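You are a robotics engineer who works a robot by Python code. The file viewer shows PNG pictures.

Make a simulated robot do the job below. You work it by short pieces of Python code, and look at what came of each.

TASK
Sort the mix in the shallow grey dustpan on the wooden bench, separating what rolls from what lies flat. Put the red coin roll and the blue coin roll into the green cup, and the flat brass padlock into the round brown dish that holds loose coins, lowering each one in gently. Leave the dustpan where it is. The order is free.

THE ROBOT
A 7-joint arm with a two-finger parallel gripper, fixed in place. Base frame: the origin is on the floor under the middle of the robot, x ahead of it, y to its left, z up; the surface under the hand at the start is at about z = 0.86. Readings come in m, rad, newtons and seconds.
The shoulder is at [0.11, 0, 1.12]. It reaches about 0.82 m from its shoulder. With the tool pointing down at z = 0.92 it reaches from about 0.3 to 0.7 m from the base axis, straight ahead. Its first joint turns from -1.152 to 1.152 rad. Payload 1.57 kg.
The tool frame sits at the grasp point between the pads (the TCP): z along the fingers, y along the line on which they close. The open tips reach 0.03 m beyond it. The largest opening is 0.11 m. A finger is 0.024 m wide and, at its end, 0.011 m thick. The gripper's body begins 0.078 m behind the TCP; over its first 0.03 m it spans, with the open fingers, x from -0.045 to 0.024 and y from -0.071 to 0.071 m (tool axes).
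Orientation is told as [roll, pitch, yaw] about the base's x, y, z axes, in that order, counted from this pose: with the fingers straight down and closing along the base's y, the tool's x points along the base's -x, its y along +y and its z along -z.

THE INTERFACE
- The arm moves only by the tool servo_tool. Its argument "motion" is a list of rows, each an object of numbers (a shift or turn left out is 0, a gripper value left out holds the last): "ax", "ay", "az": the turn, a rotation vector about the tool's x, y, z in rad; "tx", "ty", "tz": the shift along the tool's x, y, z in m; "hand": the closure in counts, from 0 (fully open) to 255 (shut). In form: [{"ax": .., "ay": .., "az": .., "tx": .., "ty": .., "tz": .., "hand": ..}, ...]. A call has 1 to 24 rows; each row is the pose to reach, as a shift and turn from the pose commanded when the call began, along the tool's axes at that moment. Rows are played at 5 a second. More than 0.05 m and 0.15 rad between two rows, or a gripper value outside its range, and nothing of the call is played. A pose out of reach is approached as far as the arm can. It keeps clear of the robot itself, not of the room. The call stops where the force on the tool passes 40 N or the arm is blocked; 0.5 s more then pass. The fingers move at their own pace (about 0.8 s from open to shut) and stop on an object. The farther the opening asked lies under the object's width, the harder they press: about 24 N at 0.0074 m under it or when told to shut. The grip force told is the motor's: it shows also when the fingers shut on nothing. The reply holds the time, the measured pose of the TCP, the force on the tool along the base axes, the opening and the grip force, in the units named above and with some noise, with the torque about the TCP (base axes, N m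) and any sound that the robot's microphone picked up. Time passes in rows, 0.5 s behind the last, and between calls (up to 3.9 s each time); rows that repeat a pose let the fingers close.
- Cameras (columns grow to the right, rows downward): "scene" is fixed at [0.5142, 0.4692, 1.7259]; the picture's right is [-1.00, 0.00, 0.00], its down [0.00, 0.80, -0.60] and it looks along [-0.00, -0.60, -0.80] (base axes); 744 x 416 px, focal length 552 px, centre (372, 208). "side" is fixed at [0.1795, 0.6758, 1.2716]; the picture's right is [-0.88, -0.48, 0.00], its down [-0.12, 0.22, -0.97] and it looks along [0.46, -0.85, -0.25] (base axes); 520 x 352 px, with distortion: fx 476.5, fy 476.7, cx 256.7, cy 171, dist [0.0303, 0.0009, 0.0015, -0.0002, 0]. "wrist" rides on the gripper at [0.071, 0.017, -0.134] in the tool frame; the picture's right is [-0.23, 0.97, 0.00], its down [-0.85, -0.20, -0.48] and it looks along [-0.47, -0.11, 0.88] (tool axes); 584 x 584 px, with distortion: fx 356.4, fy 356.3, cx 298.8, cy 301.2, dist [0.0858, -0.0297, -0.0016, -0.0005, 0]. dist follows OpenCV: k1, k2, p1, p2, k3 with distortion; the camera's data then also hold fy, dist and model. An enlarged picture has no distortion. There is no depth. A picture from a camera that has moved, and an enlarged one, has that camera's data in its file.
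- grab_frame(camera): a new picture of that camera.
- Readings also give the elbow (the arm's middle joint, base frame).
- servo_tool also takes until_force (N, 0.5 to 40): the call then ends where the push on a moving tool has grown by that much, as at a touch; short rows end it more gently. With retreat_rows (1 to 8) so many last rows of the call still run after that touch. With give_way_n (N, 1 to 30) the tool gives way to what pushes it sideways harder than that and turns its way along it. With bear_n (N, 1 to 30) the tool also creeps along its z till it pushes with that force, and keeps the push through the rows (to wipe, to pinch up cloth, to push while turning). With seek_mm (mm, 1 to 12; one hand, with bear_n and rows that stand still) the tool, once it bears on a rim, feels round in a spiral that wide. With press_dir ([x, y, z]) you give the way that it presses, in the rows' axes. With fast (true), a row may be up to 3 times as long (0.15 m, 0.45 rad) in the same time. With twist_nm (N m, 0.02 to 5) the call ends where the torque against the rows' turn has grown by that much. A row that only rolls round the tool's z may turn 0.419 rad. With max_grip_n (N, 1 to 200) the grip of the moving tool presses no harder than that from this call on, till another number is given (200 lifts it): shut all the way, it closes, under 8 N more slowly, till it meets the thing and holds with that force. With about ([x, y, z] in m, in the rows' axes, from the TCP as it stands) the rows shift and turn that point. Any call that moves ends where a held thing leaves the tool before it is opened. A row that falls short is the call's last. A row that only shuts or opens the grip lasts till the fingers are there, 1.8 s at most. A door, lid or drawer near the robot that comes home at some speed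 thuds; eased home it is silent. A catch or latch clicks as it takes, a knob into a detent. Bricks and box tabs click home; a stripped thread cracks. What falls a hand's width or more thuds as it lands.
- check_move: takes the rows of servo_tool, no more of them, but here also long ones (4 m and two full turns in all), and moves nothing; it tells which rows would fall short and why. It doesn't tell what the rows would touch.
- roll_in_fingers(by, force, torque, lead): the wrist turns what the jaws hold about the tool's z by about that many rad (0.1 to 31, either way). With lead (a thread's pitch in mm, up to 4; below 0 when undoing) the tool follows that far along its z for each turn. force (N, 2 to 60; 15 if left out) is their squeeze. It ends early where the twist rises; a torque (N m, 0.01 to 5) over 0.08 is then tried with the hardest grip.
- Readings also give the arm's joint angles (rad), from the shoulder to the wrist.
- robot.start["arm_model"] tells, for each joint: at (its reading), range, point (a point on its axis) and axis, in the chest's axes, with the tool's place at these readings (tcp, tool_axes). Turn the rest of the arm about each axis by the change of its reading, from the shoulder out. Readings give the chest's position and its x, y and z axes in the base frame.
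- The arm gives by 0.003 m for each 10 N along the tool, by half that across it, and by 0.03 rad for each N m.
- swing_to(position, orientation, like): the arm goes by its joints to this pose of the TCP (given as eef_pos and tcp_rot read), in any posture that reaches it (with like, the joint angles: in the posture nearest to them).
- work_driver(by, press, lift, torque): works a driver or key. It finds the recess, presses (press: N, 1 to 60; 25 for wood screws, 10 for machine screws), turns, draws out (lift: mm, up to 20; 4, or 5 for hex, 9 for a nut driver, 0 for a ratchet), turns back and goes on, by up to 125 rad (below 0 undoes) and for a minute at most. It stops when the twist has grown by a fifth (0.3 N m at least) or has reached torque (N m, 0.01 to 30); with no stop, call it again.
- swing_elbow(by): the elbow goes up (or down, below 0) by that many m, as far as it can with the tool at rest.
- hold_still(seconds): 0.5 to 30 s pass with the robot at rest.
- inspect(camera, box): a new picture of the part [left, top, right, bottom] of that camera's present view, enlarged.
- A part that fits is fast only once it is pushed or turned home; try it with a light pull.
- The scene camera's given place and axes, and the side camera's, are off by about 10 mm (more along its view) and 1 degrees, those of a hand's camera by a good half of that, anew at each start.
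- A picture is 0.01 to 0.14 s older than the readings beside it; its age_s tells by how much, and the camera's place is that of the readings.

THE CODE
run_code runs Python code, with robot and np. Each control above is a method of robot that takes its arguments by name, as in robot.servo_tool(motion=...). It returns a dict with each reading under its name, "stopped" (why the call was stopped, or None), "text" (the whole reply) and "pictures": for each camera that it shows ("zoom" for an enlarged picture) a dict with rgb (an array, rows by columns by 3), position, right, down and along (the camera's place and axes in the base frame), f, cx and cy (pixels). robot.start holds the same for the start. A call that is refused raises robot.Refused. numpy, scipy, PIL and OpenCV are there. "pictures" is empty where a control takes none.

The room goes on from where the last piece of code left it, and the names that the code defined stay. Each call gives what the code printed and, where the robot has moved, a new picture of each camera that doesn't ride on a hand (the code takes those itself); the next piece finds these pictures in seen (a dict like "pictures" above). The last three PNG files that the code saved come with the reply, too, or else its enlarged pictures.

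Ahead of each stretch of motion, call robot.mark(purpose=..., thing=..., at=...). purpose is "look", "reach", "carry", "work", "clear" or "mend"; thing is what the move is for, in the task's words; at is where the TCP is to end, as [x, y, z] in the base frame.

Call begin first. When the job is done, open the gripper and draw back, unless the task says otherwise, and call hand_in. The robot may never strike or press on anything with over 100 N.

Request:
begin()

```text
The code runs in /workdir/runs/start0.
clock: 0.0
eef_pos: [0.3306, 0.0521, 1.196]
tcp_rot: [0.001, 0.001, -0.001]
ft_force: [0.2, 0.2, 0.3]
ft_torque: [0.02, 0.01, -0.03]
gripper_width: 0.1102
grasp_force: 0.1
joint angles: [-0.365, -0.145, 0.063, 1.92, 0.009, 1.367, 0.424]
elbow: [0.0922, -0.0026, 1.4584]
chest position: [0.1095, -0.0003, 1.1199]
chest axes: [[1.0, -0.0002, 0.0], [0.0002, 1.0, 0.0], [0.0, 0.0, 1.0]]
at 0 s; pictures: scene, side
```

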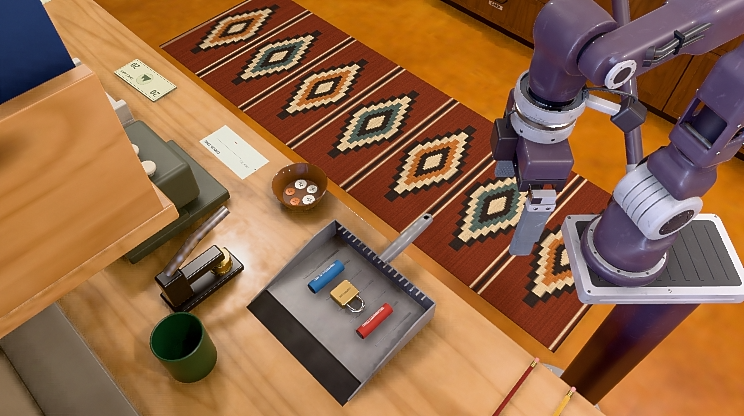

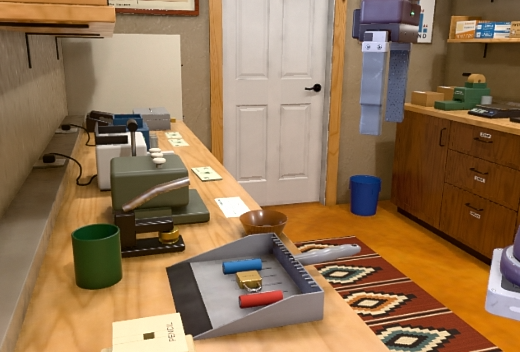

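```python
from PIL import Image
print(robot.start.keys())
for k,v in robot.start['pictures'].items():
    print(k,{a:b for a,b in v.items() if a!='rgb'})
print(robot.start['arm_model'])
z1=robot.inspect(camera='scene',box=[280,235,420,355])
z2=robot.inspect(camera='side',box=[200,240,310,320])
w0=robot.grab_frame(camera='wrist')
print(z1['text']); print(w0['text'])
for n,z in (('z1',z1),('z2',z2),('w0',w0)):
    for k,v in z['pictures'].items():
        print(k,v['rgb'].shape,{a:b for a,b in v.items() if a!='rgb'})
        Image.fromarray(v['rgb']).save(n+'.png')
```

```text
dict_keys(['stopped', 'text', 'clock', 'eef_pos', 'tcp_rot', 'ft_force', 'ft_torque', 'gripper_width', 'grasp_force', 'joint angles', 'elbow', 'chest position', 'chest axes', 'pictures', 'arm_model'])
scene {'position': array([0.5142, 0.4692, 1.7259]), 'right': array([-1.    ,  0.0028,  0.    ]), 'down': array([ 0.0022,  0.799 , -0.6013]), 'along': array([-0.0017, -0.6013, -0.799 ]), 'f': 552.5, 'cx': 372.0, 'cy': 208.0, 'age_s': 0.048}
wrist {'position': array([0.2585, 0.0686, 1.3323]), 'right': array([0.2282, 0.9737, 0.    ]), 'down': array([ 0.8552, -0.2005,  0.478 ]), 'along': array([ 0.4654, -0.109 , -0.8784]), 'f': 356.4, 'cx': 298.8, 'cy': 301.2, 'fy': 356.3, 'dist': array([ 0.0858, -0.0297, -0.0016, -0.0005,  0.    ]), 'model': 'radial', 'age_s': 0.043}
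side {'position': array([0.1795, 0.6758, 1.2716]), 'right': array([-0.8771, -0.4803,  0.    ]), 'down': array([-0.1217,  0.2222, -0.9674]), 'along': array([ 0.4647, -0.8485, -0.2533]), 'f': 476.5, 'cx': 256.7, 'cy': 171.0, 'fy': 476.7, 'dist': array([ 0.0303,  0.0009,  0.0015, -0.0002,  0.    ]), 'model': 'radial', 'age_s': 0.026}
{'at': [-0.36408, -0.14486, 0.06266, 1.91916, 0.00925, 1.36694, 0.42446], 'range': [[-1.11701, 1.11701], [-1.46608, 2.05949], [-2.56563, 2.56563], [0.03491, 2.56563], [-2.86234, 2.86234], [-2.00713, 2.00713], [-3.00197, 3.00197]], 'point': [[0.0, 0.0, -0.114], [0.0, 0.0, 0.0], [-0.0136, -0.0052, 0.0999], [-0.0211, -0.0062, 0.3368], [0.0533, 0.0276, 0.3474], [0.2202, 0.0522, 0.3138], [0.2202, 0.0522, 0.2498]], 'axis': [[0.0, 0.0, -1.0], [-0.3561, 0.9344, 0.0], [-0.1349, -0.0514, 0.9895], [-0.4134, 0.9105, -0.009], [0.8925, 0.4031, -0.2024], [-0.4117, 0.9113, 0.0001], [0.0, 0.0001, -1.0]], 'slides': [False, False, False, False, False, False, False], 'tcp': [0.2202, 0.0522, 0.0768], 'tool_axes': [[-1.0, 0.0002, 0.0], [0.0002, 1.0, 0.0001], [0.0, 0.0001, -1.0]]}
3.47 times; it has an f, cx and cy of its own
taken
zoom (416, 744, 3) {'position': array([0.5142, 0.4692, 1.7259]), 'right': array([-1.    ,  0.0028,  0.    ]), 'down': array([ 0.0022,  0.799 , -0.6013]), 'along': array([-0.0017, -0.6013, -0.799 ]), 'f': 1915.4, 'cx': 448.3, 'cy': -93.6, 'age_s': 0.048}
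zoom (353, 520, 3) {'position': array([0.1795, 0.6758, 1.2716]), 'right': array([-0.8771, -0.4803,  0.    ]), 'down': array([-0.1217,  0.2222, -0.9674]), 'along': array([ 0.4647, -0.8485, -0.2533]), 'f': 2117.8, 'cx': 267.4, 'cy': -306.2, 'age_s': 0.026}
wrist (584, 584, 3) {'position': array([0.2585, 0.0686, 1.3323]), 'right': array([0.2282, 0.9737, 0.    ]), 'down': array([ 0.8552, -0.2005,  0.478 ]), 'along': array([ 0.4654, -0.109 , -0.8784]), 'f': 356.4, 'cx': 298.8, 'cy': 301.2, 'fy': 356.3, 'dist': array([ 0.0858, -0.0297, -0.0016, -0.0005,  0.    ]), 'model': 'radial', 'age_s': 0.043}
at 0 s; pictures: z1.png, z2.png, w0.png
```

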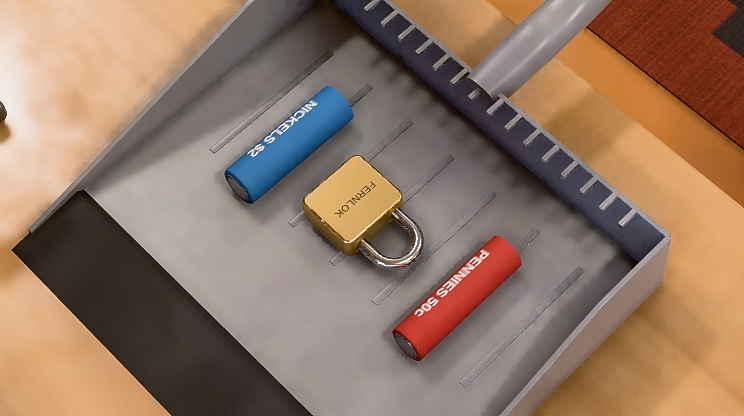

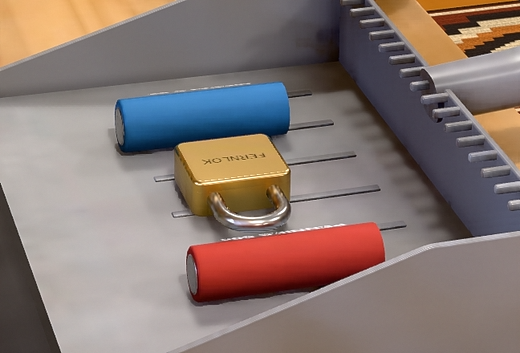

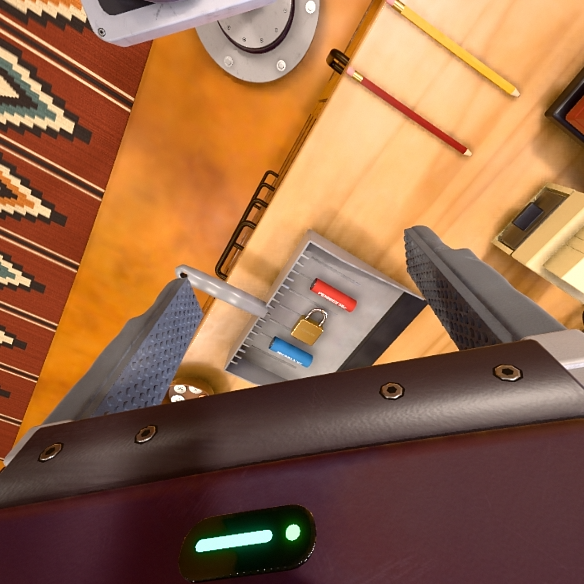

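```python
def zoom(cam,box,name):
    z=robot.inspect(camera=cam,box=box)['pictures']['zoom']
    Image.fromarray(z['rgb']).save(name+'.png'); print(name,z['rgb'].shape,z['f'],z['cx'],z['cy'])
    return z
Z1=z1['pictures']['zoom'];Z2=z2['pictures']['zoom']
Z3=zoom('wrist',[255,265,375,385],'z3')
Z4=zoom('scene',[130,300,250,400],'z4')
Z5=zoom('scene',[250,150,350,225],'z5')
```

```text
z3 (584, 584, 3) 1739.6 213.4 176.2
z4 (416, 744, 3) 2298.4 1129.1 -382.7
z5 (416, 744, 3) 3064.6 771.4 321.7
at 0 s; pictures: z3.png, z4.png, z5.png
```

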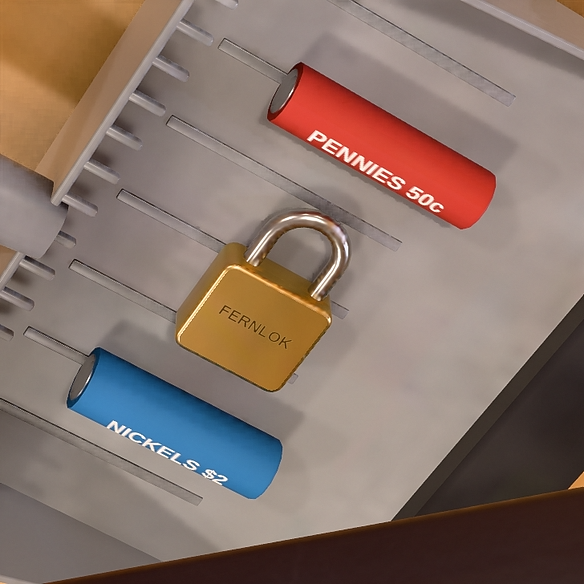

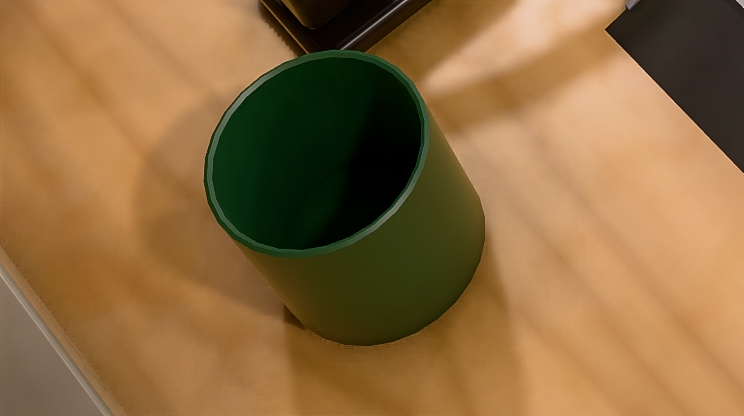

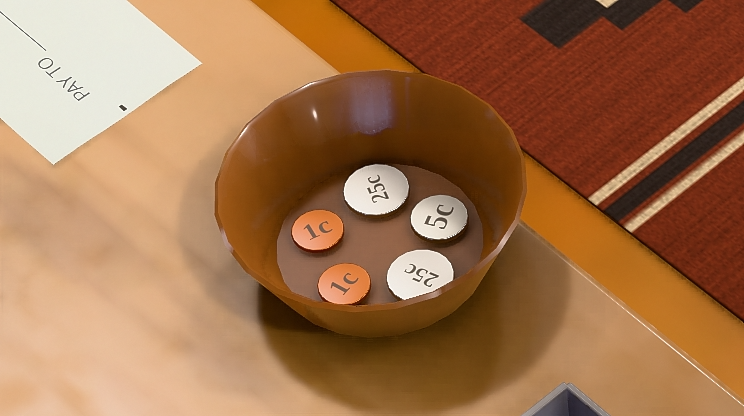

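```python
Z6=zoom('side',[50,210,150,300],'z6')
Z7=zoom('side',[220,195,310,255],'z7')
Z8=zoom('side',[150,215,375,350],'z8')
```

```text
z6 (353, 520, 3) 1875.8 873.1 -152.1
z7 (353, 520, 3) 2755.0 211.8 -135.0
z8 (353, 520, 3) 1103.4 246.5 -64.7
at 0 s; pictures: z6.png, z7.png, z8.png
```

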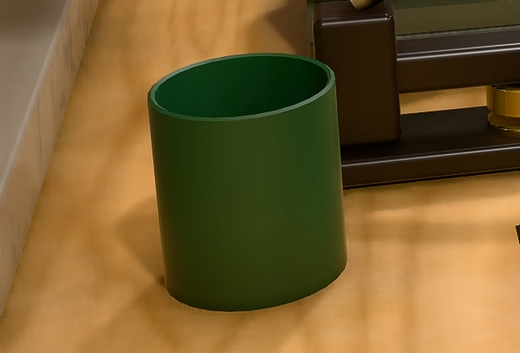

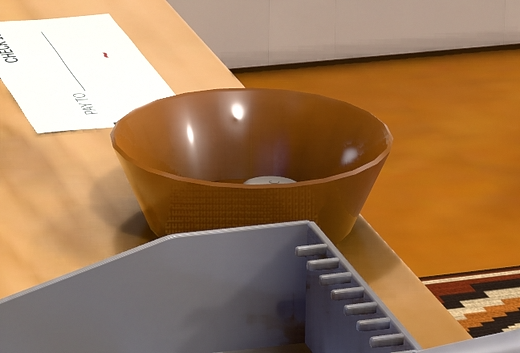

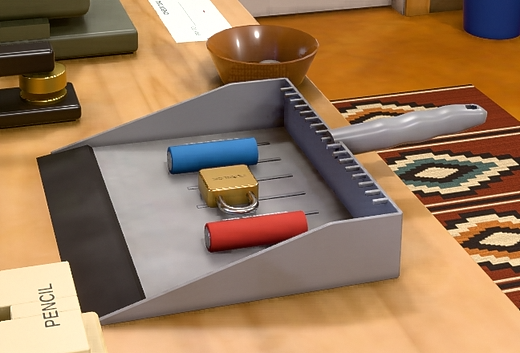

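```python
import cv2
np.set_printoptions(precision=4,suppress=True)
def ray(c,uv):
    u,v=uv
    if 'dist' in c:
        K=np.array([[c['f'],0,c['cx']],[0,c['fy'],c['cy']],[0,0,1]])
        x,y=cv2.undistortPoints(np.array([[[u,v]]],float),K,np.array(c['dist']))[0,0]
    else: x,y=(u-c['cx'])/c['f'],(v-c['cy'])/c['f']
    d=x*np.array(c['right'])+y*np.array(c['down'])+np.array(c['along'])
    return np.array(c['position']),d/np.linalg.norm(d)
def onz(c,uv,z):
    o,d=ray(c,uv); return o+d*(z-o[2])/d[2]
def tri(*obs):
    A=np.zeros((3,3));b=np.zeros(3);R=[]
    for c,uv in obs:
        o,d=ray(c,uv);M=np.eye(3)-np.outer(d,d);A+=M;b+=M@o;R.append((o,M))
    p=np.linalg.solve(A,b)
    return p,[round(float(np.linalg.norm(M@(p-o))),4) for o,M in R]
def proj(c,p):
    q=np.array(p)-c['position']
    x,y=q@c['right']/(q@c['along']),q@c['down']/(q@c['along'])
    if 'dist' in c:
        k1,k2,p1,p2,k3=c['dist'];r2=x*x+y*y;s=1+k1*r2+k2*r2*r2+k3*r2**3
        x,y=x*s+2*p1*x*y+p2*(r2+2*x*x),y*s+p1*(r2+2*y*y)+2*p2*x*y
        return np.array([c['f']*x+c['cx'],c['fy']*y+c['cy']])
    return np.array([c['f']*x+c['cx'],c['f']*y+c['cy']])
print('lock',tri((Z1,(353,198)),(Z2,(232,159)),(Z3,(254,326))))
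print('lock sw',tri((Z1,(353,198)),(Z3,(254,326))))
print('lock ss',tri((Z1,(353,198)),(Z2,(232,159))))
print('lock w side',tri((Z3,(254,326)),(Z2,(232,159))))
# rib ends (back), from red side to blue side
r1=[(538,231),(494,194),(453,158),(411,121),(371,86)]
r2=[(404,224),(379,187),(355,154),(332,122),(311,92)]
r3=[(221,43),(169,121),(119,194),(72,264),(26,331)]
for a,b,c in zip(r1,r2,r3): print('rib',tri((Z1,a),(Z2,b),(Z3,c)),tri((Z1,a),(Z2,b))[0],tri((Z1,a),(Z3,c))[0])
print('blue front',tri((Z1,(237,188)),(Z2,(120,127))))
print('red front',tri((Z1,(405,345)),(Z2,(192,274))))
for z in (0.865,0.875):
    print(z,'blue',onz(Z1,(237,188),z),onz(Z1,(340,103),z),onz(Z3,(82,378),z),onz(Z3,(268,470),z))
    print(z,'red',onz(Z1,(405,345),z),onz(Z1,(508,252),z),onz(Z3,(284,92),z),onz(Z3,(481,202),z))
print('lip',tri((Z1,(12,248)),(Z8,(37,157))))
print('back corner',tri((Z1,(670,236)),(Z8,(402,212))))
```

```text
lock (array([0.5582, 0.012 , 0.8784]), [0.0021, 0.0026, 0.0039])
lock sw (array([0.5598, 0.0102, 0.871 ]), [0.0017, 0.0017])
lock ss (array([0.5594, 0.0133, 0.8812]), [0.001, 0.001])
lock w side (array([0.5557, 0.013 , 0.8804]), [0.0029, 0.0029])
rib (array([0.4682, 0.0272, 0.8772]), [0.0029, 0.0096, 0.01]) [0.4706 0.0374 0.8886] [0.4672 0.0214 0.858 ]
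rib (array([0.4892, 0.0064, 0.8771]), [0.0032, 0.0093, 0.0099]) [0.4912 0.0168 0.8886] [0.489  0.0001 0.8574]
rib (array([ 0.5097, -0.0142,  0.8768]), [0.0031, 0.0093, 0.0098]) [ 0.5113 -0.0035  0.8883] [ 0.51   -0.0211  0.8575]
rib (array([ 0.5309, -0.0353,  0.8765]), [0.0026, 0.0092, 0.0099]) [ 0.5325 -0.0252  0.8877] [ 0.5317 -0.0426  0.8576]
rib (array([ 0.5517, -0.0564,  0.8763]), [0.0025, 0.0092, 0.0099]) [ 0.553  -0.0461  0.8875] [ 0.5531 -0.0641  0.8574]
blue front (array([0.6173, 0.0054, 0.8777]), [0.0014, 0.0014])
red front (array([0.5329, 0.0889, 0.8762]), [0.001, 0.001])
0.865 blue [ 0.6199 -0.0005  0.865 ] [ 0.5693 -0.0504  0.865 ] [ 0.5693 -0.0483  0.865 ] [0.62   0.0028 0.865 ]
0.865 red [0.5339 0.0847 0.865 ] [0.4834 0.0356 0.865 ] [0.4831 0.0376 0.865 ] [0.5337 0.0889 0.865 ]
0.875 blue [0.6187 0.005  0.875 ] [ 0.5686 -0.0443  0.875 ] [ 0.5627 -0.0458  0.875 ] [0.6122 0.0042 0.875 ]
0.875 red [0.5336 0.0891 0.875 ] [0.4838 0.0407 0.875 ] [0.4783 0.0383 0.875 ] [0.5278 0.0884 0.875 ]
lip (array([0.7281, 0.033 , 0.8672]), [0.001, 0.001])
back corner (array([0.4071, 0.0489, 0.9094]), [0.0014, 0.0014])
at 0 s; pictures: none, as the robot has not moved
```

```python
r1=[(494,194),(453,158),(411,121),(371,86)]
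r2=[(404,224),(379,187),(355,154),(332,122)]
r3=[(169,121),(119,194),(72,264),(26,331)]
for a,b,c in zip(r1,r2,r3): print('rib',tri((Z1,a),(Z2,b),(Z3,c)),tri((Z1,a),(Z2,b))[0],tri((Z1,a),(Z3,c))[0])
Z9=zoom('scene',[480,170,580,265],'z9')
Z10=zoom('side',[335,30,435,145],'z10')
Z11=zoom('wrist',[160,200,460,420],'z11')
```

```text
rib (array([0.488 , 0.0018, 0.8642]), [0.0019, 0.0019, 0.0027]) [0.4889 0.0032 0.8664] [0.489  0.0001 0.8574]
rib (array([ 0.5087, -0.019 ,  0.8649]), [0.0021, 0.0021, 0.0028]) [ 0.5095 -0.0169  0.8676] [ 0.51   -0.0211  0.8575]
rib (array([ 0.5302, -0.0404,  0.8646]), [0.002, 0.0021, 0.003]) [ 0.5312 -0.0392  0.8667] [ 0.5317 -0.0426  0.8576]
rib (array([ 0.5515, -0.0616,  0.8647]), [0.002, 0.0023, 0.0032]) [ 0.5524 -0.0602  0.8672] [ 0.5531 -0.0641  0.8574]
z9 (416, 744, 3) 2419.4 -319.9 166.4
z10 (353, 520, 3) 1466.8 -133.7 433.0
z11 (584, 584, 3) 703.5 270.5 274.6
at 0 s; pictures: z9.png, z10.png, z11.png
```

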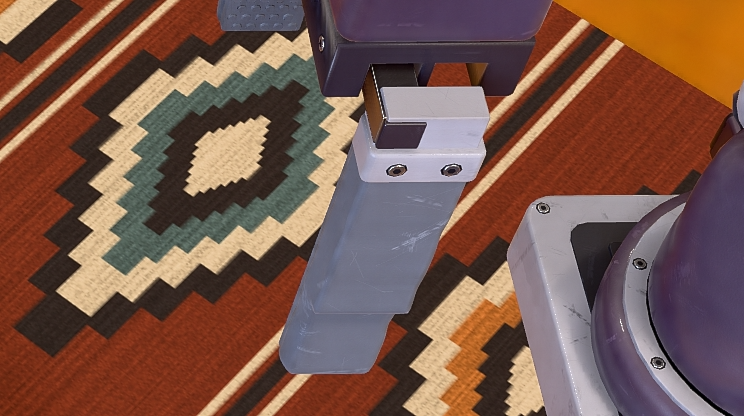

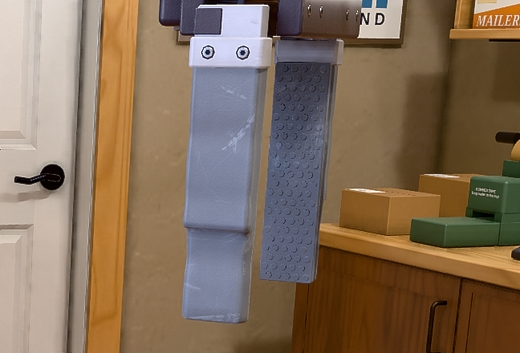

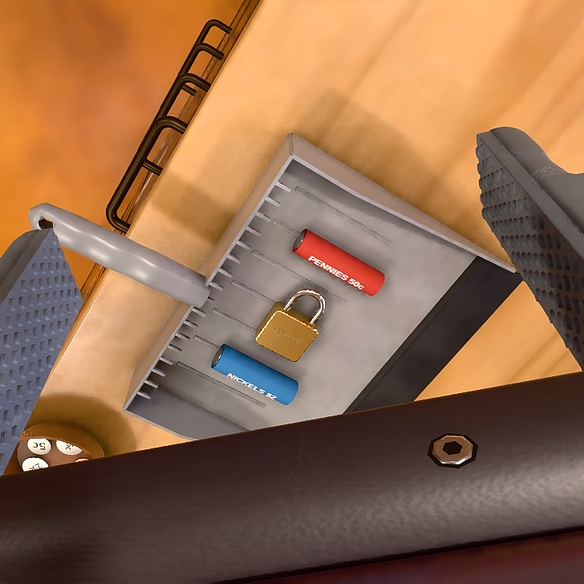

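```python
T0=np.array(robot.start['eef_pos'])
for nm,c in (('scene',Z9),('side',Z10),('wrist',Z11)):
    print(nm)
    for dy in (0.066,0.055,-0.055,-0.066):
        print(dy,[proj(c,T0+[dx,dy,-0.03]).round(1) for dx in (0.012,-0.012)])
from scipy.optimize import least_squares
def circ_fit(obs,x0):
    def f(x):
        r=[]
        for c,pts in obs:
            t=np.linspace(0,2*np.pi,720)
            P=np.array([proj(c,[x[0]+x[3]*np.cos(a),x[1]+x[3]*np.sin(a),x[2]]) for a in t])
            for p in pts:
                d=np.linalg.norm(P-p,axis=1);i=d.argmin();tt=P[(i+1)%719]-P[i-1];tt/=np.linalg.norm(tt)
                r.append((tt[0]*(p-P[i])[1]-tt[1]*(p-P[i])[0])/c['f']*1000)
        return np.array(r)
    s=least_squares(f,x0,diff_step=1e-4);return s.x,s.fun
cup4=[(205,180),(222,120),(270,70),(335,49),(390,62),(423,100),(428,140),(405,205),(350,246),(290,258),(235,238)]
cup6=[(148,97),(180,69),(260,52),(310,57),(335,76),(310,104),(230,121),(175,116)]
print(circ_fit([(Z4,cup4),(Z6,cup6)],[0.8,0.15,0.95,0.04]))
d5=[(215,200),(240,135),(300,88),(380,70),(460,88),(510,130),(526,185),(500,250),(440,293),(360,311),(290,298),(235,255)]
d7=[(111,135),(150,103),(250,88),(330,97),(375,116),(393,140),(360,172),(260,189),(180,180),(130,160)]
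print(circ_fit([(Z5,d5),(Z7,d7)],[0.65,-0.2,0.9,0.05]))
```

```text
scene
0.066 [array([306.7, 371.2]), array([394.8, 371. ])]
0.055 [array([300.4, 337.2]), array([387.6, 337. ])]
-0.055 [array([243.3,  31.1]), array([322.6,  30.9])]
-0.066 [array([238.1,   3.5]), array([316.7,   3.3])]
side
0.066 [array([184.3, 327. ]), array([245.2, 332.5])]
0.055 [array([192.4, 322.5]), array([252.6, 327.9])]
-0.055 [array([261.8, 284.9]), array([314.7, 288.8])]
-0.066 [array([267.7, 281.7]), array([320. , 285.5])]
wrist
0.066 [array([534.1, 206.2]), array([528.8, 116. ])]
0.055 [array([490.8, 215.2]), array([482.6, 126.3])]
-0.055 [array([ 86.7, 299.3]), array([ 54.2, 221.4])]
-0.066 [array([ 49. , 307.1]), array([ 14.5, 230.2])]
(array([0.8013, 0.1275, 0.9579, 0.0395]), array([ 0.6583, -0.2396, -0.0075, -0.2992, -1.1655, -1.7185, -1.8897,
        0.6576,  0.6854,  0.9122,  0.7355, -2.2719, -0.009 ,  1.2802,
        1.3937,  2.347 ,  2.0702,  0.3668, -1.3039]))
(array([ 0.6509, -0.2129,  0.8995,  0.0543]), array([ 0.9717,  0.0443, -0.1347, -0.4851, -1.3457, -1.5799, -1.2694,
       -0.3915, -0.0797,  0.717 ,  1.013 ,  0.6847, -1.686 , -0.0892,
        0.6656,  0.99  ,  1.0876,  2.3054,  1.3177,  0.5093, -0.5988,
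       -1.8258]))
at 0 s; pictures: none, as the robot has not moved
```

```python
Z12=zoom('wrist',[390,200,584,394],'z12')
Z13=zoom('wrist',[0,255,220,475],'z13')
Z14=zoom('side',[350,85,420,140],'z14')
```

```text
z12 (584, 584, 3) 1084.3 -262.6 303.9
z13 (584, 584, 3) 961.6 781.2 123.8
z14 (353, 520, 3) 3062.9 -562.5 552.2
at 0 s; pictures: z12.png, z13.png, z14.png
```

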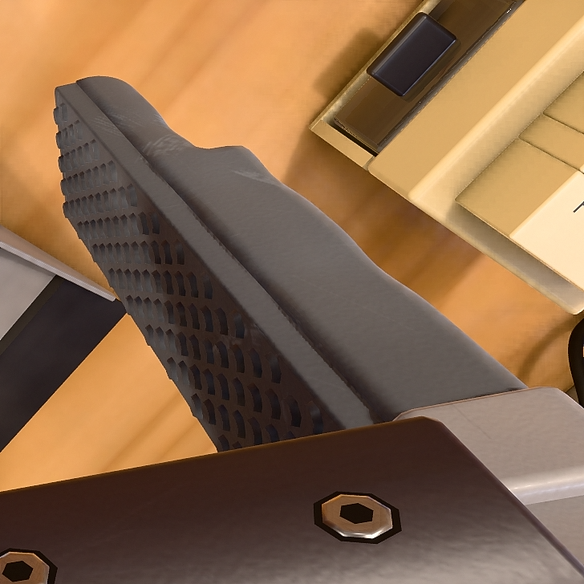

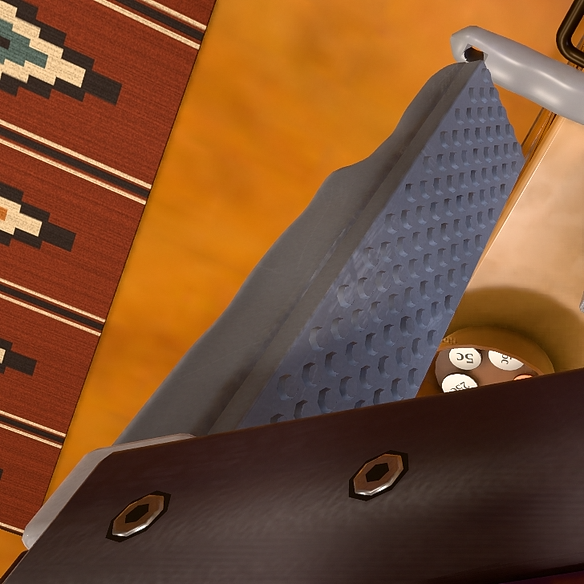

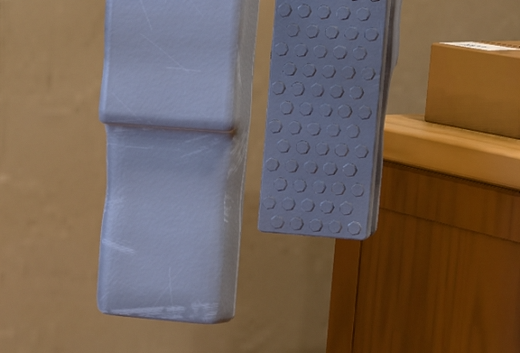

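```python
from scipy.spatial.transform import Rotation as Rot
R0=np.diag([-1.,1,-1])
def Rof(rpy): return Rot.from_euler('xyz',rpy).as_matrix()@R0
Rs=Rof(robot.start['tcp_rot'])
def ontoolx(c,uv,x):
    o,d=ray(c,uv);o=Rs.T@(o-T0);d=Rs.T@d
    return o+d*(x-o[0])/d[0]
print('cam in tool',Rs.T@(Z12['position']-T0))
for uv in [(56,87),(77,82),(100,76),(125,82),(155,112),(175,135),(200,148),(243,147),(275,178),(325,212),(385,272),(440,312),(525,386)]:
    print(uv,ontoolx(Z12,uv,0.012))
print('pad edge',ontoolx(Z12,(345,428),0.011),ontoolx(Z12,(63,212),-0.011))
for uv in [(484,61),(460,63),(440,70),(410,105),(385,143),(365,160),(333,172),(310,203),(270,243),(220,318),(115,445)]:
    print(uv,ontoolx(Z13,uv,0.012))
print('pad edge',ontoolx(Z13,(240,425),0.011),ontoolx(Z13,(524,160),-0.011))
ZA=zoom('scene',[300,252,380,321],'za')
ZB=zoom('scene',[335,280,405,349],'zb')
ZC=zoom('scene',[135,305,215,374],'zc')
```

```text
cam in tool [ 0.0723  0.0166 -0.1362]
(56, 87) [0.012  0.0526 0.0258]
(77, 82) [0.012  0.0558 0.026 ]
(100, 76) [0.012  0.0594 0.0264]
(125, 82) [0.012  0.0618 0.0216]
(155, 112) [0.012  0.0616 0.0079]
(175, 135) [ 0.012   0.0612 -0.0011]
(200, 148) [ 0.012   0.0624 -0.0066]
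(243, 147) [ 0.012   0.0667 -0.009 ]
(275, 178) [ 0.012   0.0664 -0.0189]
(325, 212) [ 0.012   0.0673 -0.0291]
(385, 272) [ 0.012   0.0665 -0.043 ]
(440, 312) [ 0.012   0.0671 -0.0512]
(525, 386) [ 0.012   0.067  -0.0633]
pad edge [ 0.011   0.0532 -0.0633] [-0.011   0.0526  0.0293]
(484, 61) [ 0.012  -0.0538  0.0247]
(460, 63) [ 0.012  -0.059   0.0264]
(440, 70) [ 0.012  -0.0626  0.025 ]
(410, 105) [ 0.012  -0.0636  0.0114]
(385, 143) [ 0.012  -0.063  -0.0021]
(365, 160) [ 0.012  -0.0645 -0.0068]
(333, 172) [ 0.012  -0.0691 -0.0087]
(310, 203) [ 0.012  -0.0688 -0.0175]
(270, 243) [ 0.012  -0.0704 -0.0271]
(220, 318) [ 0.012  -0.0689 -0.0433]
(115, 445) [ 0.012  -0.0696 -0.0635]
pad edge [ 0.011  -0.0562 -0.0627] [-0.011  -0.0552  0.0273]
za (416, 744, 3) 3331.1 564.9 -265.3
zb (416, 744, 3) 3331.1 384.1 -434.1
zc (416, 744, 3) 3331.1 1559.7 -584.8
at 0 s; pictures: za.png, zb.png, zc.png
```

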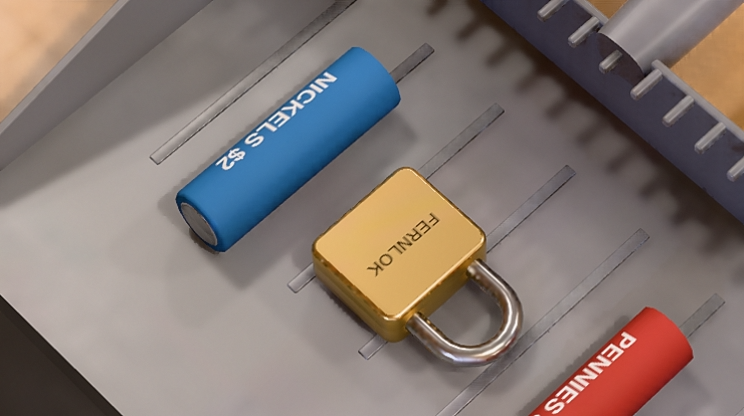

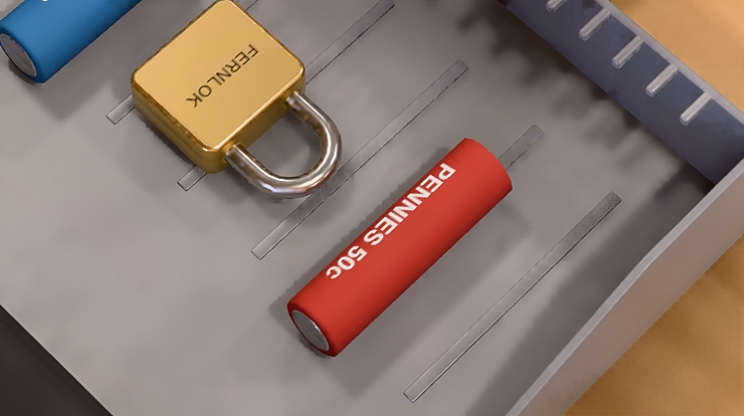

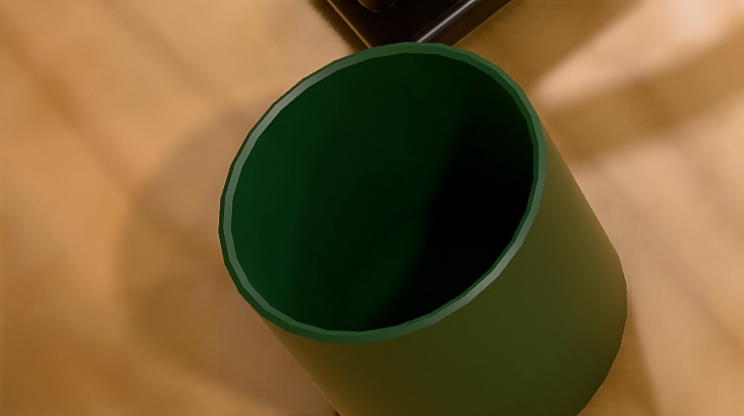

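```python
def adj(c,d):
    c=dict(c);Rm=Rot.from_rotvec(d[3:]).as_matrix()
    c['position']=np.array(c['position'])+d[:3]
    for k in('right','down','along'): c[k]=Rm@np.array(c[k])
    return c
S0=robot.start['pictures']
pts=[ # list of (cam index, picture, uv)
 [(0,Z1,(494,194)),(1,Z2,(404,224)),(2,Z3,(169,121))],
 [(0,Z1,(453,158)),(1,Z2,(379,187)),(2,Z3,(119,194))],
 [(0,Z1,(411,121)),(1,Z2,(355,154)),(2,Z3,(72,264))],
 [(0,Z1,(371,86)),(1,Z2,(332,122)),(2,Z3,(26,331))],
 [(0,ZB,(540,130)),(2,Z3,(221,43))],
 [(0,ZB,(408,398)),(2,Z3,(513,101))],
 [(0,ZB,(255,255)),(2,Z3,(400,246))],
 [(0,ZB,(182,187)),(1,Z2,(173,215)),(2,Z3,(346,314))],
 [(0,ZB,(111,120)),(1,Z2,(155,179))],
 [(0,ZA,(154,160)),(2,Z3,(200,501))],
 [(0,Z1,(353,198)),(1,Z2,(232,159)),(2,Z3,(254,326))],
 [(0,Z1,(12,248)),(1,Z8,(37,157))],
 [(0,Z1,(670,236)),(1,Z8,(402,212)),(2,Z11,(291,153))],
]
known=[(2,Z12,(56,87),(0.011,0.055,0.03)),(2,Z12,(63,212),(-0.011,0.055,0.03)),(2,Z13,(484,61),(0.011,-0.055,0.03)),(2,Z13,(524,160),(-0.011,-0.055,0.03)),
 (1,Z14,(312,235),(0,-0.055,0.03)),(1,Z14,(160,319),(0,0.064,0.03)),(0,Z9,(261,30),(0,-0.055,0.03)),(0,Z9,(327,374),(0,0.065,0.029))]
cupC=[(219,230),(245,145),(310,75),(420,42),(490,60),(535,110),(546,170),(510,262),(440,320),(350,343),(270,323),(232,280)]
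circs=[[(0,ZC,cupC),(1,Z6,cup6)],[(0,Z5,d5),(1,Z7,d7)]]
def res(x):
    D=x[:18].reshape(3,6);r=[]
    for i,(sp,sa) in enumerate(((0.008,0.012),(0.008,0.012),(0.004,0.008))): r+=list(D[i,:3]/sp)+list(D[i,3:]/sa)
    P=x[18:18+3*len(pts)].reshape(-1,3);C=x[18+3*len(pts):].reshape(-1,4)
    for p,ob in zip(P,pts):
        for i,c,uv in ob: r+=list((proj(adj(c,D[i]),p)-uv)/1.5)
    for i,c,uv,t in known:
        p=T0+Rs@np.array(t);dist=np.linalg.norm(p-c['position'])
        r+=list((proj(adj(c,D[i]),p)-uv)/c['f']*dist/0.001)
    for cc,ob in zip(C,circs):
        for i,c,uvs in ob:
            ca=adj(c,D[i])
            for uv in uvs:
                g=lambda uv:np.linalg.norm(onz(ca,uv,cc[2])[:2]-cc[:2])-cc[3]
                e=g(uv);gr=np.hypot(g((uv[0]+1,uv[1]))-e,g((uv[0],uv[1]+1))-e)
                r.append(e/gr/2)
    r+=list((P[:10,2]-P[:10,2].mean())/0.0005)
    return np.array(r)
x0=np.r_[np.zeros(18),np.concatenate([tri(*[(c,uv) for i,c,uv in ob])[0] for ob in pts]),0.8013,0.1275,0.9579,0.0395,0.6509,-0.2129,0.8995,0.0543]
s=least_squares(res,x0,loss='soft_l1',x_scale=0.001)
D=s.x[:18].reshape(3,6);print(D);print(s.x[18:18+3*len(pts)].reshape(-1,3));print(s.x[18+3*len(pts):].reshape(-1,4));print(s.fun.round(1))
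cov=np.linalg.inv(s.jac.T@s.jac);print(np.sqrt(np.diag(cov))[18:21],np.sqrt(np.diag(cov))[-8:])
```

```text
[[-0.0076 -0.0057  0.      0.0051 -0.0023 -0.0024]
 [-0.0003 -0.003  -0.0021 -0.0009  0.0099  0.0008]
 [-0.0008  0.0021  0.0009 -0.0017  0.002  -0.0035]]
[[ 0.4832  0.0023  0.864 ]
 [ 0.504  -0.0187  0.8642]
 [ 0.5252 -0.0398  0.8641]
 [ 0.5463 -0.0611  0.864 ]
 [ 0.4617  0.0234  0.8642]
 [ 0.5003  0.104   0.8643]
 [ 0.5425  0.0618  0.8642]
 [ 0.5635  0.0406  0.8641]
 [ 0.5846  0.0195  0.8641]
 [ 0.6269 -0.0229  0.864 ]
 [ 0.5531  0.0124  0.8776]
 [ 0.7234  0.0295  0.8605]
 [ 0.4013  0.0489  0.9079]]
[[ 0.7979  0.1226  0.95    0.0397]
 [ 0.6449 -0.2154  0.8945  0.0542]]
[-1.  -0.7  0.   0.4 -0.2 -0.2 -0.  -0.4 -0.3 -0.1  0.8  0.1 -0.2  0.5
  0.2 -0.2  0.3 -0.4 -0.2 -0.5 -0.2 -0.4  0.2 -0.5 -0.5 -0.9 -0.1  0.1
  0.2 -0.5  0.   0.1 -0.2 -0.3 -0.  -0.2  0.   0.1  0.3 -0.2  0.1  0.1
 -0.4 -0.1  0.  -0.4 -0.4  0.2 -0.2 -0.4  0.   0.4 -0.4  0.1  0.  -0.1
 -0.1 -0.1  0.1 -0.  -0.1  0.   0.1  0.   0.3  0.1  0.   0.6  0.4  0.7
  0.5  0.3 -0.1  1.2 -0.   0.   0.1 -0.   0.5 -0.  -0.   0.4  0.   1.1
 -0.3  0.3  0.6  0.2 -0.1  0.1  0.1 -0.4  0.2  0.1 -0.1  0.2  0.1  0.5
  0.2 -1.2  0.2 -1.3 -0.1  0.1  0.4 -0.2 -0.2  0.1 -0.2 -0.4  0.7  0.2
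 -0.2 -0.1  0.6  0.3 -0.2  0.9  0.3 -0.4  0.2 -0.3  0.1  0.2 -0.5 -0.3
 -0.1  0.2 -0.3  0.1 -0.  -0.7  0.6  0.   0.4  0.5 -0.   0.2  0.3  0.7
  0.2 -0.3 -0.2  0.1 -0.1 -0.2  0.1  0.3  0.2 -0.1  0.  -0.2]
[0.0019 0.0022 0.0033] [0.004  0.0026 0.0031 0.0004 0.0035 0.0044 0.0039 0.0005]
at 0 s; pictures: none, as the robot has not moved
```

```python
sc=lambda c:adj(c,D[0]); sd=lambda c:adj(c,D[1]); w_0=lambda c:adj(c,D[2])
def rollfit(c,quad,z):
    P=[onz(c,q,z) for q in quad] # back a, back b, front b, front a
    b=(P[0]+P[1])/2;f=(P[2]+P[3])/2;u=(f-b)/np.linalg.norm(f-b)
    # diameter from silhouette
    o=c['position'];n=np.cross(u,(b+f)/2-o);n/=np.linalg.norm(n)
    print('back',b,'front',f,'L %.4f'%np.linalg.norm(f-b),'yaw %.1f'%np.degrees(np.arctan2(u[1],u[0])),'d %.4f %.4f'%(abs((P[0]-P[1])@n),abs((P[2]-P[3])@n)))
    return b,f
print('blue');rollfit(sc(ZA),[(355,46),(400,101),(222,252),(176,195)],0.874);rollfit(w_0(Z3),[(97,347),(69,409),(256,499),(281,441)],0.874)
print('red');rollfit(sc(ZB),[(467,138),(512,189),(335,357),(288,303)],0.873);rollfit(w_0(Z3),[(300,62),(269,121),(467,229),(494,175)],0.873)
print('lock');
for c,q in ((sc(ZA),[(405,162),(491,235),(394,325),(307,246)]),(w_0(Z3),[(228,262),(335,310),(279,395),(175,340)])):
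    P=np.array([onz(c,k,0.8785) for k in q]);print(P,P.mean(0),[ (round(np.linalg.norm(P[i]-P[i-1]),4),round(np.degrees(np.arctan2(*(P[i]-P[i-1])[[1,0]])),1)) for i in range(4)])
print('shackle tip',onz(sc(ZA),(502,355),0.871),onz(w_0(Z3),(322,212),0.871))
print('cup base',[onz(sc(Z4),k,0.86) for k in [(484,230),(450,305),(370,346),(310,330)]],[onz(sd(Z6),k,0.86) for k in [(166,290),(235,311),(346,265)]])
print('cup inner',[np.linalg.norm(onz(sc(ZC),k,0.95)[:2]-[0.7979,0.1226]).round(4) for k in [(231,225),(420,52),(535,165),(350,332)]])
print('coins',[onz(sc(Z5),k,0.866) for k in [(376,189),(439,216),(420,276),(344,284),(317,230)]])
print('dish floor',[onz(sc(Z5),k,0.864) for k in [(277,255),(484,240),(385,163),(300,197),(460,190)]])
ZD=zoom('side',[0,0,200,135],'zd')
ZE=zoom('scene',[0,40,330,350],'ze')
ZF=zoom('side',[60,130,260,270],'zf')
```

```text
blue
back [ 0.5614 -0.0461  0.874 ] front [0.6113 0.0035 0.874 ] L 0.0704 yaw 44.9 d 0.0210 0.0210
back [ 0.5617 -0.0456  0.874 ] front [0.6114 0.0042 0.874 ] L 0.0704 yaw 45.1 d 0.0216 0.0207
red
back [0.4766 0.0383 0.873 ] front [0.5263 0.0879 0.873 ] L 0.0703 yaw 44.9 d 0.0189 0.0193
back [0.4776 0.0388 0.873 ] front [0.5276 0.0888 0.873 ] L 0.0707 yaw 45.0 d 0.0195 0.0183
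lock
[[ 0.5523 -0.0136  0.8785]
 [ 0.5272  0.0102  0.8785]
 [ 0.5541  0.0383  0.8785]
 [ 0.5795  0.0134  0.8785]] [0.5533 0.0121 0.8785] [(np.float64(0.0384), np.float64(-135.2)), (np.float64(0.0346), np.float64(136.4)), (np.float64(0.0389), np.float64(46.2)), (np.float64(0.0356), np.float64(-44.5))]
[[ 0.5273  0.0102  0.8785]
 [ 0.5519  0.0385  0.8785]
 [ 0.5794  0.0147  0.8785]
 [ 0.5513 -0.0125  0.8785]] [0.5525 0.0127 0.8785] [(np.float64(0.033), np.float64(136.6)), (np.float64(0.0375), np.float64(49.1)), (np.float64(0.0363), np.float64(-40.9)), (np.float64(0.0391), np.float64(-135.9))]
shackle tip [0.524  0.0441 0.871 ] [0.521  0.0412 0.871 ]
cup base [array([0.7597, 0.1165, 0.86  ]), array([0.7679, 0.1464, 0.86  ]), array([0.7956, 0.1622, 0.86  ]), array([0.8197, 0.1558, 0.86  ])] [array([0.8185, 0.1572, 0.86  ]), array([0.7774, 0.1555, 0.86  ]), array([0.766 , 0.0999, 0.86  ])]
cup inner [np.float64(0.0369), np.float64(0.037), np.float64(0.0368), np.float64(0.0368)]
coins [array([ 0.6478, -0.2377,  0.866 ]), array([ 0.6243, -0.2251,  0.866 ]), array([ 0.6294, -0.1979,  0.866 ]), array([ 0.656 , -0.1945,  0.866 ]), array([ 0.6676, -0.219 ,  0.866 ])]
dish floor [array([ 0.6813, -0.2093,  0.864 ]), array([ 0.6078, -0.2156,  0.864 ]), array([ 0.6457, -0.2516,  0.864 ]), array([ 0.6754, -0.2358,  0.864 ]), array([ 0.6177, -0.2387,  0.864 ])]
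zd (353, 520, 3) 1250.6 667.9 447.2
ze (416, 744, 3) 741.4 499.2 225.4
zf (353, 520, 3) 1204.3 503.0 103.5
at 0 s; pictures: zd.png, ze.png, zf.png
```

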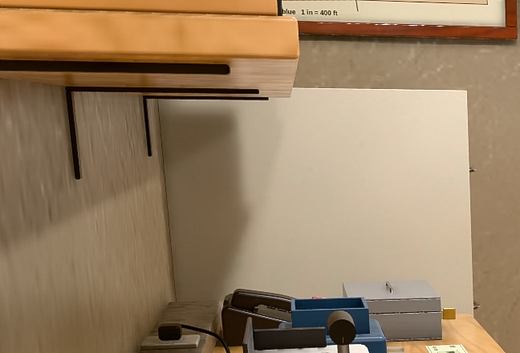

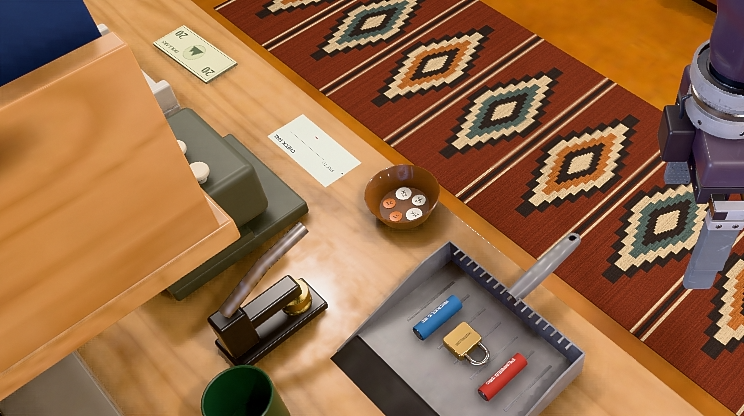

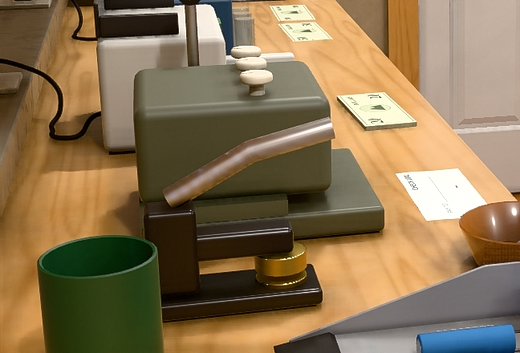

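```python
print('shelf',tri((sc(ZE),(238,236)),(sd(ZD),(298,57))),'handle',tri((sc(ZE),(303,230)),(sd(ZF),(332,128))))
print('pan handle',tri((sc(ZE),(575,237)),(sd(Z8),(471,108))),tri((sc(Z1),(480,80)),(sd(Z2),(428,80))))
AM=robot.start['arm_model'];CH=np.array(robot.start['chest position'])
q0=np.array(AM['at']);PT=np.array(AM['point']);AX=np.array(AM['axis']);AX/=np.linalg.norm(AX,axis=1)[:,None];RG=np.array(AM['range'])
def fk(q,full=False):
    R=np.eye(3);t=np.zeros(3);ps=[]
    for i in range(7):
        ps.append(R@PT[i]+t+CH)
        Ri=Rot.from_rotvec(AX[i]*(q[i]-q0[i])).as_matrix()
        t=t+R@(PT[i]-Ri@PT[i]);R=R@Ri
    p=R@np.array(AM['tcp'])+t+CH;Rt=R@np.array(AM['tool_axes']).T
    return (p,Rt,ps) if full else (p,Rt)
def ik(p,Rt,qi):
    f=lambda q:(lambda a:np.r_[(a[0]-p)*1000,Rot.from_matrix(a[1]@Rt.T).as_rotvec()*300,(q-qi)*0.3])(fk(q))
    s=least_squares(f,np.clip(qi,RG[:,0]+1e-3,RG[:,1]-1e-3),bounds=(RG[:,0],RG[:,1]));return s.x,np.linalg.norm(s.fun[:6])
for e in np.arange(0.04,1.2,0.1):
    q=q0.copy();q[3]=e;print(round(e,2),np.linalg.norm(fk(q,True)[2][5]-CH).round(4),end='; ')
print()
def Rz(a):return Rot.from_euler('z',a,degrees=True).as_matrix()
def Ry(a):return Rot.from_euler('y',a,degrees=True).as_matrix()
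def Rx(a):return Rot.from_euler('x',a,degrees=True).as_matrix()
def ori(yaw,tilt=0,roll=0): return Rz(yaw)@Ry(-tilt)@R0@Rz(roll)   # tilt>0: fingers point outward along yaw
def row(pa,Ra,pb,Rb):
    t=Ra.T@(np.array(pb)-pa);a=Rot.from_matrix(Ra.T@Rb).as_rotvec()
    return dict(tx=float(t[0]),ty=float(t[1]),tz=float(t[2]),ax=float(a[0]),ay=float(a[1]),az=float(a[2]))
def chk(p,Rb): return robot.check_move(motion=[row(T0,Rs,p,Rb)])['text']
CUP=np.array([0.7979,0.1226,0.95]);DISH=np.array([0.6449,-0.2154,0.864])
for th in (24,26,28,30,32):
    Rb=ori(10,th);tip=CUP+[0.012,0.002,-0.03];print(th,chk(tip-0.03*Rb[:,2],Rb))
print('dish',chk([0.645,-0.215,0.9],ori(-43)),chk([0.645,-0.215,0.96],ori(-43)))
for al in (20,25,30,35):
    Rb=ori(45,-al);tip=np.array([0.598,-0.009,0.871]);print('blue',al,chk(tip-0.03*Rb[:,2],Rb))
```

```text
shelf (array([0.6922, 0.1523, 1.2974]), [0.0003, 0.0003]) handle (array([ 0.7424, -0.0717,  1.0018]), [0.0015, 0.0015])
pan handle (array([ 0.4055, -0.1158,  0.9191]), [0.0021, 0.0021]) (array([ 0.4911, -0.0375,  0.9064]), [0.0014, 0.0014])
0.04 0.5828; 0.14 0.5842; 0.24 0.5841; 0.34 0.5827; 0.44 0.5799; 0.54 0.5756; 0.64 0.57; 0.74 0.5629; 0.84 0.5546; 0.94 0.5448; 1.04 0.5338; 1.14 0.5215; 
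24 would fall short: row 1 (row 1: the arm is stretched; short by 0.022 m and 0.017 rad; no clear posture reaches the last pose from here; it does with the tool turned by [0.052, -0.262, 0.0] rad about the base axes)
26 would fall short: row 1 (row 1: the arm is stretched; short by 0.009 m and 0.0 rad; no clear posture reaches the last pose from here; it does with the tool turned by [0.052, -0.262, 0.0] rad about the base axes)
28 every row is in reach
30 every row is in reach
32 every row is in reach
dish every row is in reach every row is in reach
blue 20 every row is in reach
blue 25 every row is in reach
blue 30 every row is in reach
blue 35 would fall short: row 1 (row 1: the arm is stretched; short by 0.021 m and 0.052 rad; no clear posture reaches the last pose from here; it does with the tool turned by [0.017, -0.244, 0.105] rad about the base axes)
at 0 s; pictures: scene, side
```

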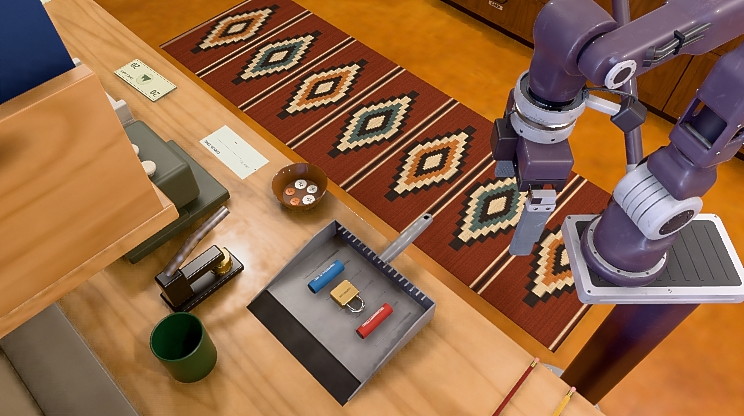

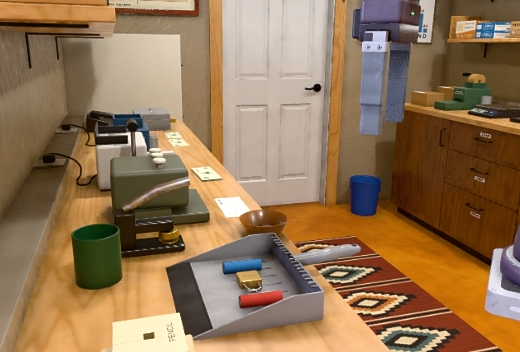

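```python
from scipy.spatial.transform import Slerp
from scipy.special import comb
cmd={'p':np.array([0.3304,0.0521,1.1964]),'R':R0.copy(),'h':0.0}
def cnt(w): return float(np.clip(255*(1-w/0.11),0,255))
def plan(ctrl,Rend,n=None,h=None,hspan=(0,1),rspan=(0,1),vmax=0.042,wmax=0.13):
    """Bezier path from the commanded pose through control points, eased in and out."""
    C=np.array([cmd['p']]+[np.array(c,float) for c in ctrl]);m=len(C)-1
    tt=np.linspace(0,1,400);B=sum(comb(m,k)*((1-tt)**(m-k)*tt**k)[:,None]*C[k] for k in range(m+1))
    L=np.r_[0,np.cumsum(np.linalg.norm(np.diff(B,axis=0),axis=1))]
    sl=Slerp([0,1],Rot.from_matrix([cmd['R'],Rend]))
    sm=lambda x:(lambda y:y*y*(3-2*y))(np.clip(x,0,1))
    for k in ([n] if n else range(3,25)):
        s=sm(np.arange(1,k+1)/k)
        P=np.array([[np.interp(a*L[-1],L,B[:,j]) for j in range(3)] for a in s])
        rs=s if rspan==(0,1) else sm((s-rspan[0])/(rspan[1]-rspan[0]))
        Rr=sl(rs).as_matrix()
        dp=np.linalg.norm(np.diff(np.vstack([cmd['p'],P]),axis=0),axis=1).max()
        dr=np.diff(np.r_[0,rs]).max()*Rot.from_matrix(cmd['R'].T@Rend).magnitude()
        if dp<=vmax and dr<=wmax:break
    H=[None]*k if h is None else list(cmd['h']+(h-cmd['h'])*np.clip((s-hspan[0])/(hspan[1]-hspan[0]),0,1))
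    return list(zip(P,Rr,H))
def rows_of(tr):
    out=[]
    for p,R,h in tr:
        r=row(cmd['p'],cmd['R'],p,R)
        if h is not None:r['hand']=float(round(h))
        out.append(r)
    return out
def play(tr,**kw):
    global last
    last=robot.servo_tool(motion=rows_of(tr),**kw)
    if last['stopped']: cmd['p']=np.array(last['eef_pos']);cmd['R']=Rof(last['tcp_rot'])
    else: cmd['p'],cmd['R']=np.array(tr[-1][0]),tr[-1][1]
    if tr[-1][2] is not None:cmd['h']=tr[-1][2]
    print(last['text']);print('aim',cmd['p']);return last
def wrist(name):
    w=robot.grab_frame(camera='wrist')['pictures']['wrist'];Image.fromarray(w['rgb']).save(name+'.png');return w
pre=np.array([0.5508,0.0145,0.955])
tr=plan([[0.53,0.018,1.10],pre],ori(-43),h=cnt(0.062))
print(len(tr),robot.check_move(motion=rows_of(tr))['text'])
robot.mark(purpose='reach',thing='flat brass padlock',at=[0.5508,0.0145,0.8965])
play(tr)
W1=wrist('w1');print({a:b for a,b in W1.items() if a!='rgb'})
```

```text
13 every row is in reach
clock: 3.1
eef_pos: [0.5502, 0.0141, 0.9552]
tcp_rot: [0.003, -0.004, -0.749]
ft_force: [-0.5, 0.0, 0.0]
ft_torque: [-0.01, -0.02, -0.04]
gripper_width: 0.0619
grasp_force: 0.1
joint angles: [-0.209, 0.761, -0.117, 1.602, 0.115, 0.782, 0.792]
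elbow: [0.3606, 0.0485, 1.3428]
joints allow a turn about the tool's z of: [2.793, -4.887]
chest position: [0.1095, -0.0003, 1.1199]
chest axes: [[1.0, 0.0, 0.0], [0.0, 1.0, 0.0], [0.0, 0.0, 1.0]]
aim [0.5508 0.0145 0.955 ]
{'position': array([0.5071, 0.0749, 1.089 ]), 'right': array([0.8294, 0.5587, 0.0012]), 'down': array([ 0.4896, -0.7278,  0.4803]), 'along': array([ 0.2692, -0.3978, -0.8771]), 'f': 356.4, 'cx': 298.8, 'cy': 301.2, 'fy': 356.3, 'dist': array([ 0.0858, -0.0297, -0.0016, -0.0005,  0.    ]), 'model': 'radial', 'age_s': 0.054}
at 3 s; pictures: scene, side, w1.png
```

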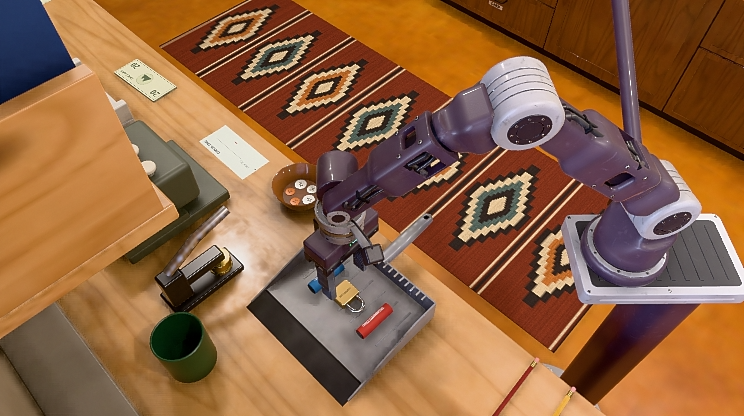

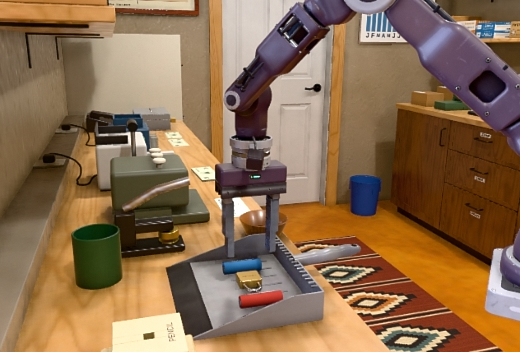

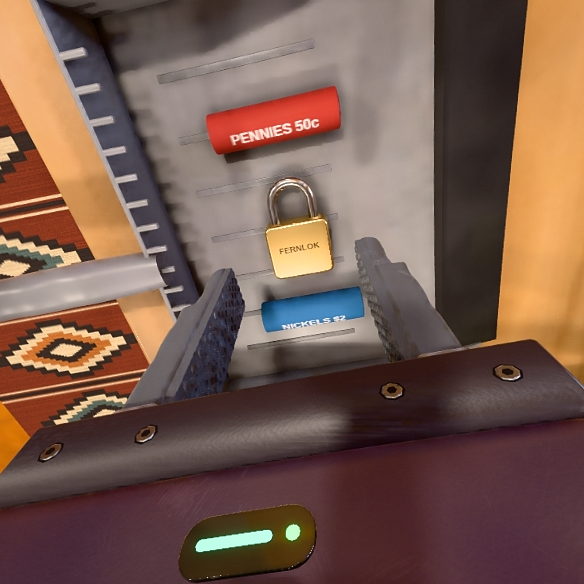

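```python
T1=np.array(last['eef_pos']);R1=Rof(last['tcp_rot'])
Y1=zoom('wrist',[170,70,390,290],'y1')
Y2=zoom('side',[205,225,295,305],'y2')
Y3=zoom('wrist',[200,175,390,365],'y3')
```

```text
y1 (584, 584, 3) 954.5 341.0 606.6
y2 (353, 520, 3) 2113.4 289.5 -239.0
y3 (584, 584, 3) 1102.6 303.4 386.3
at 3 s; pictures: y1.png, y2.png, y3.png
```

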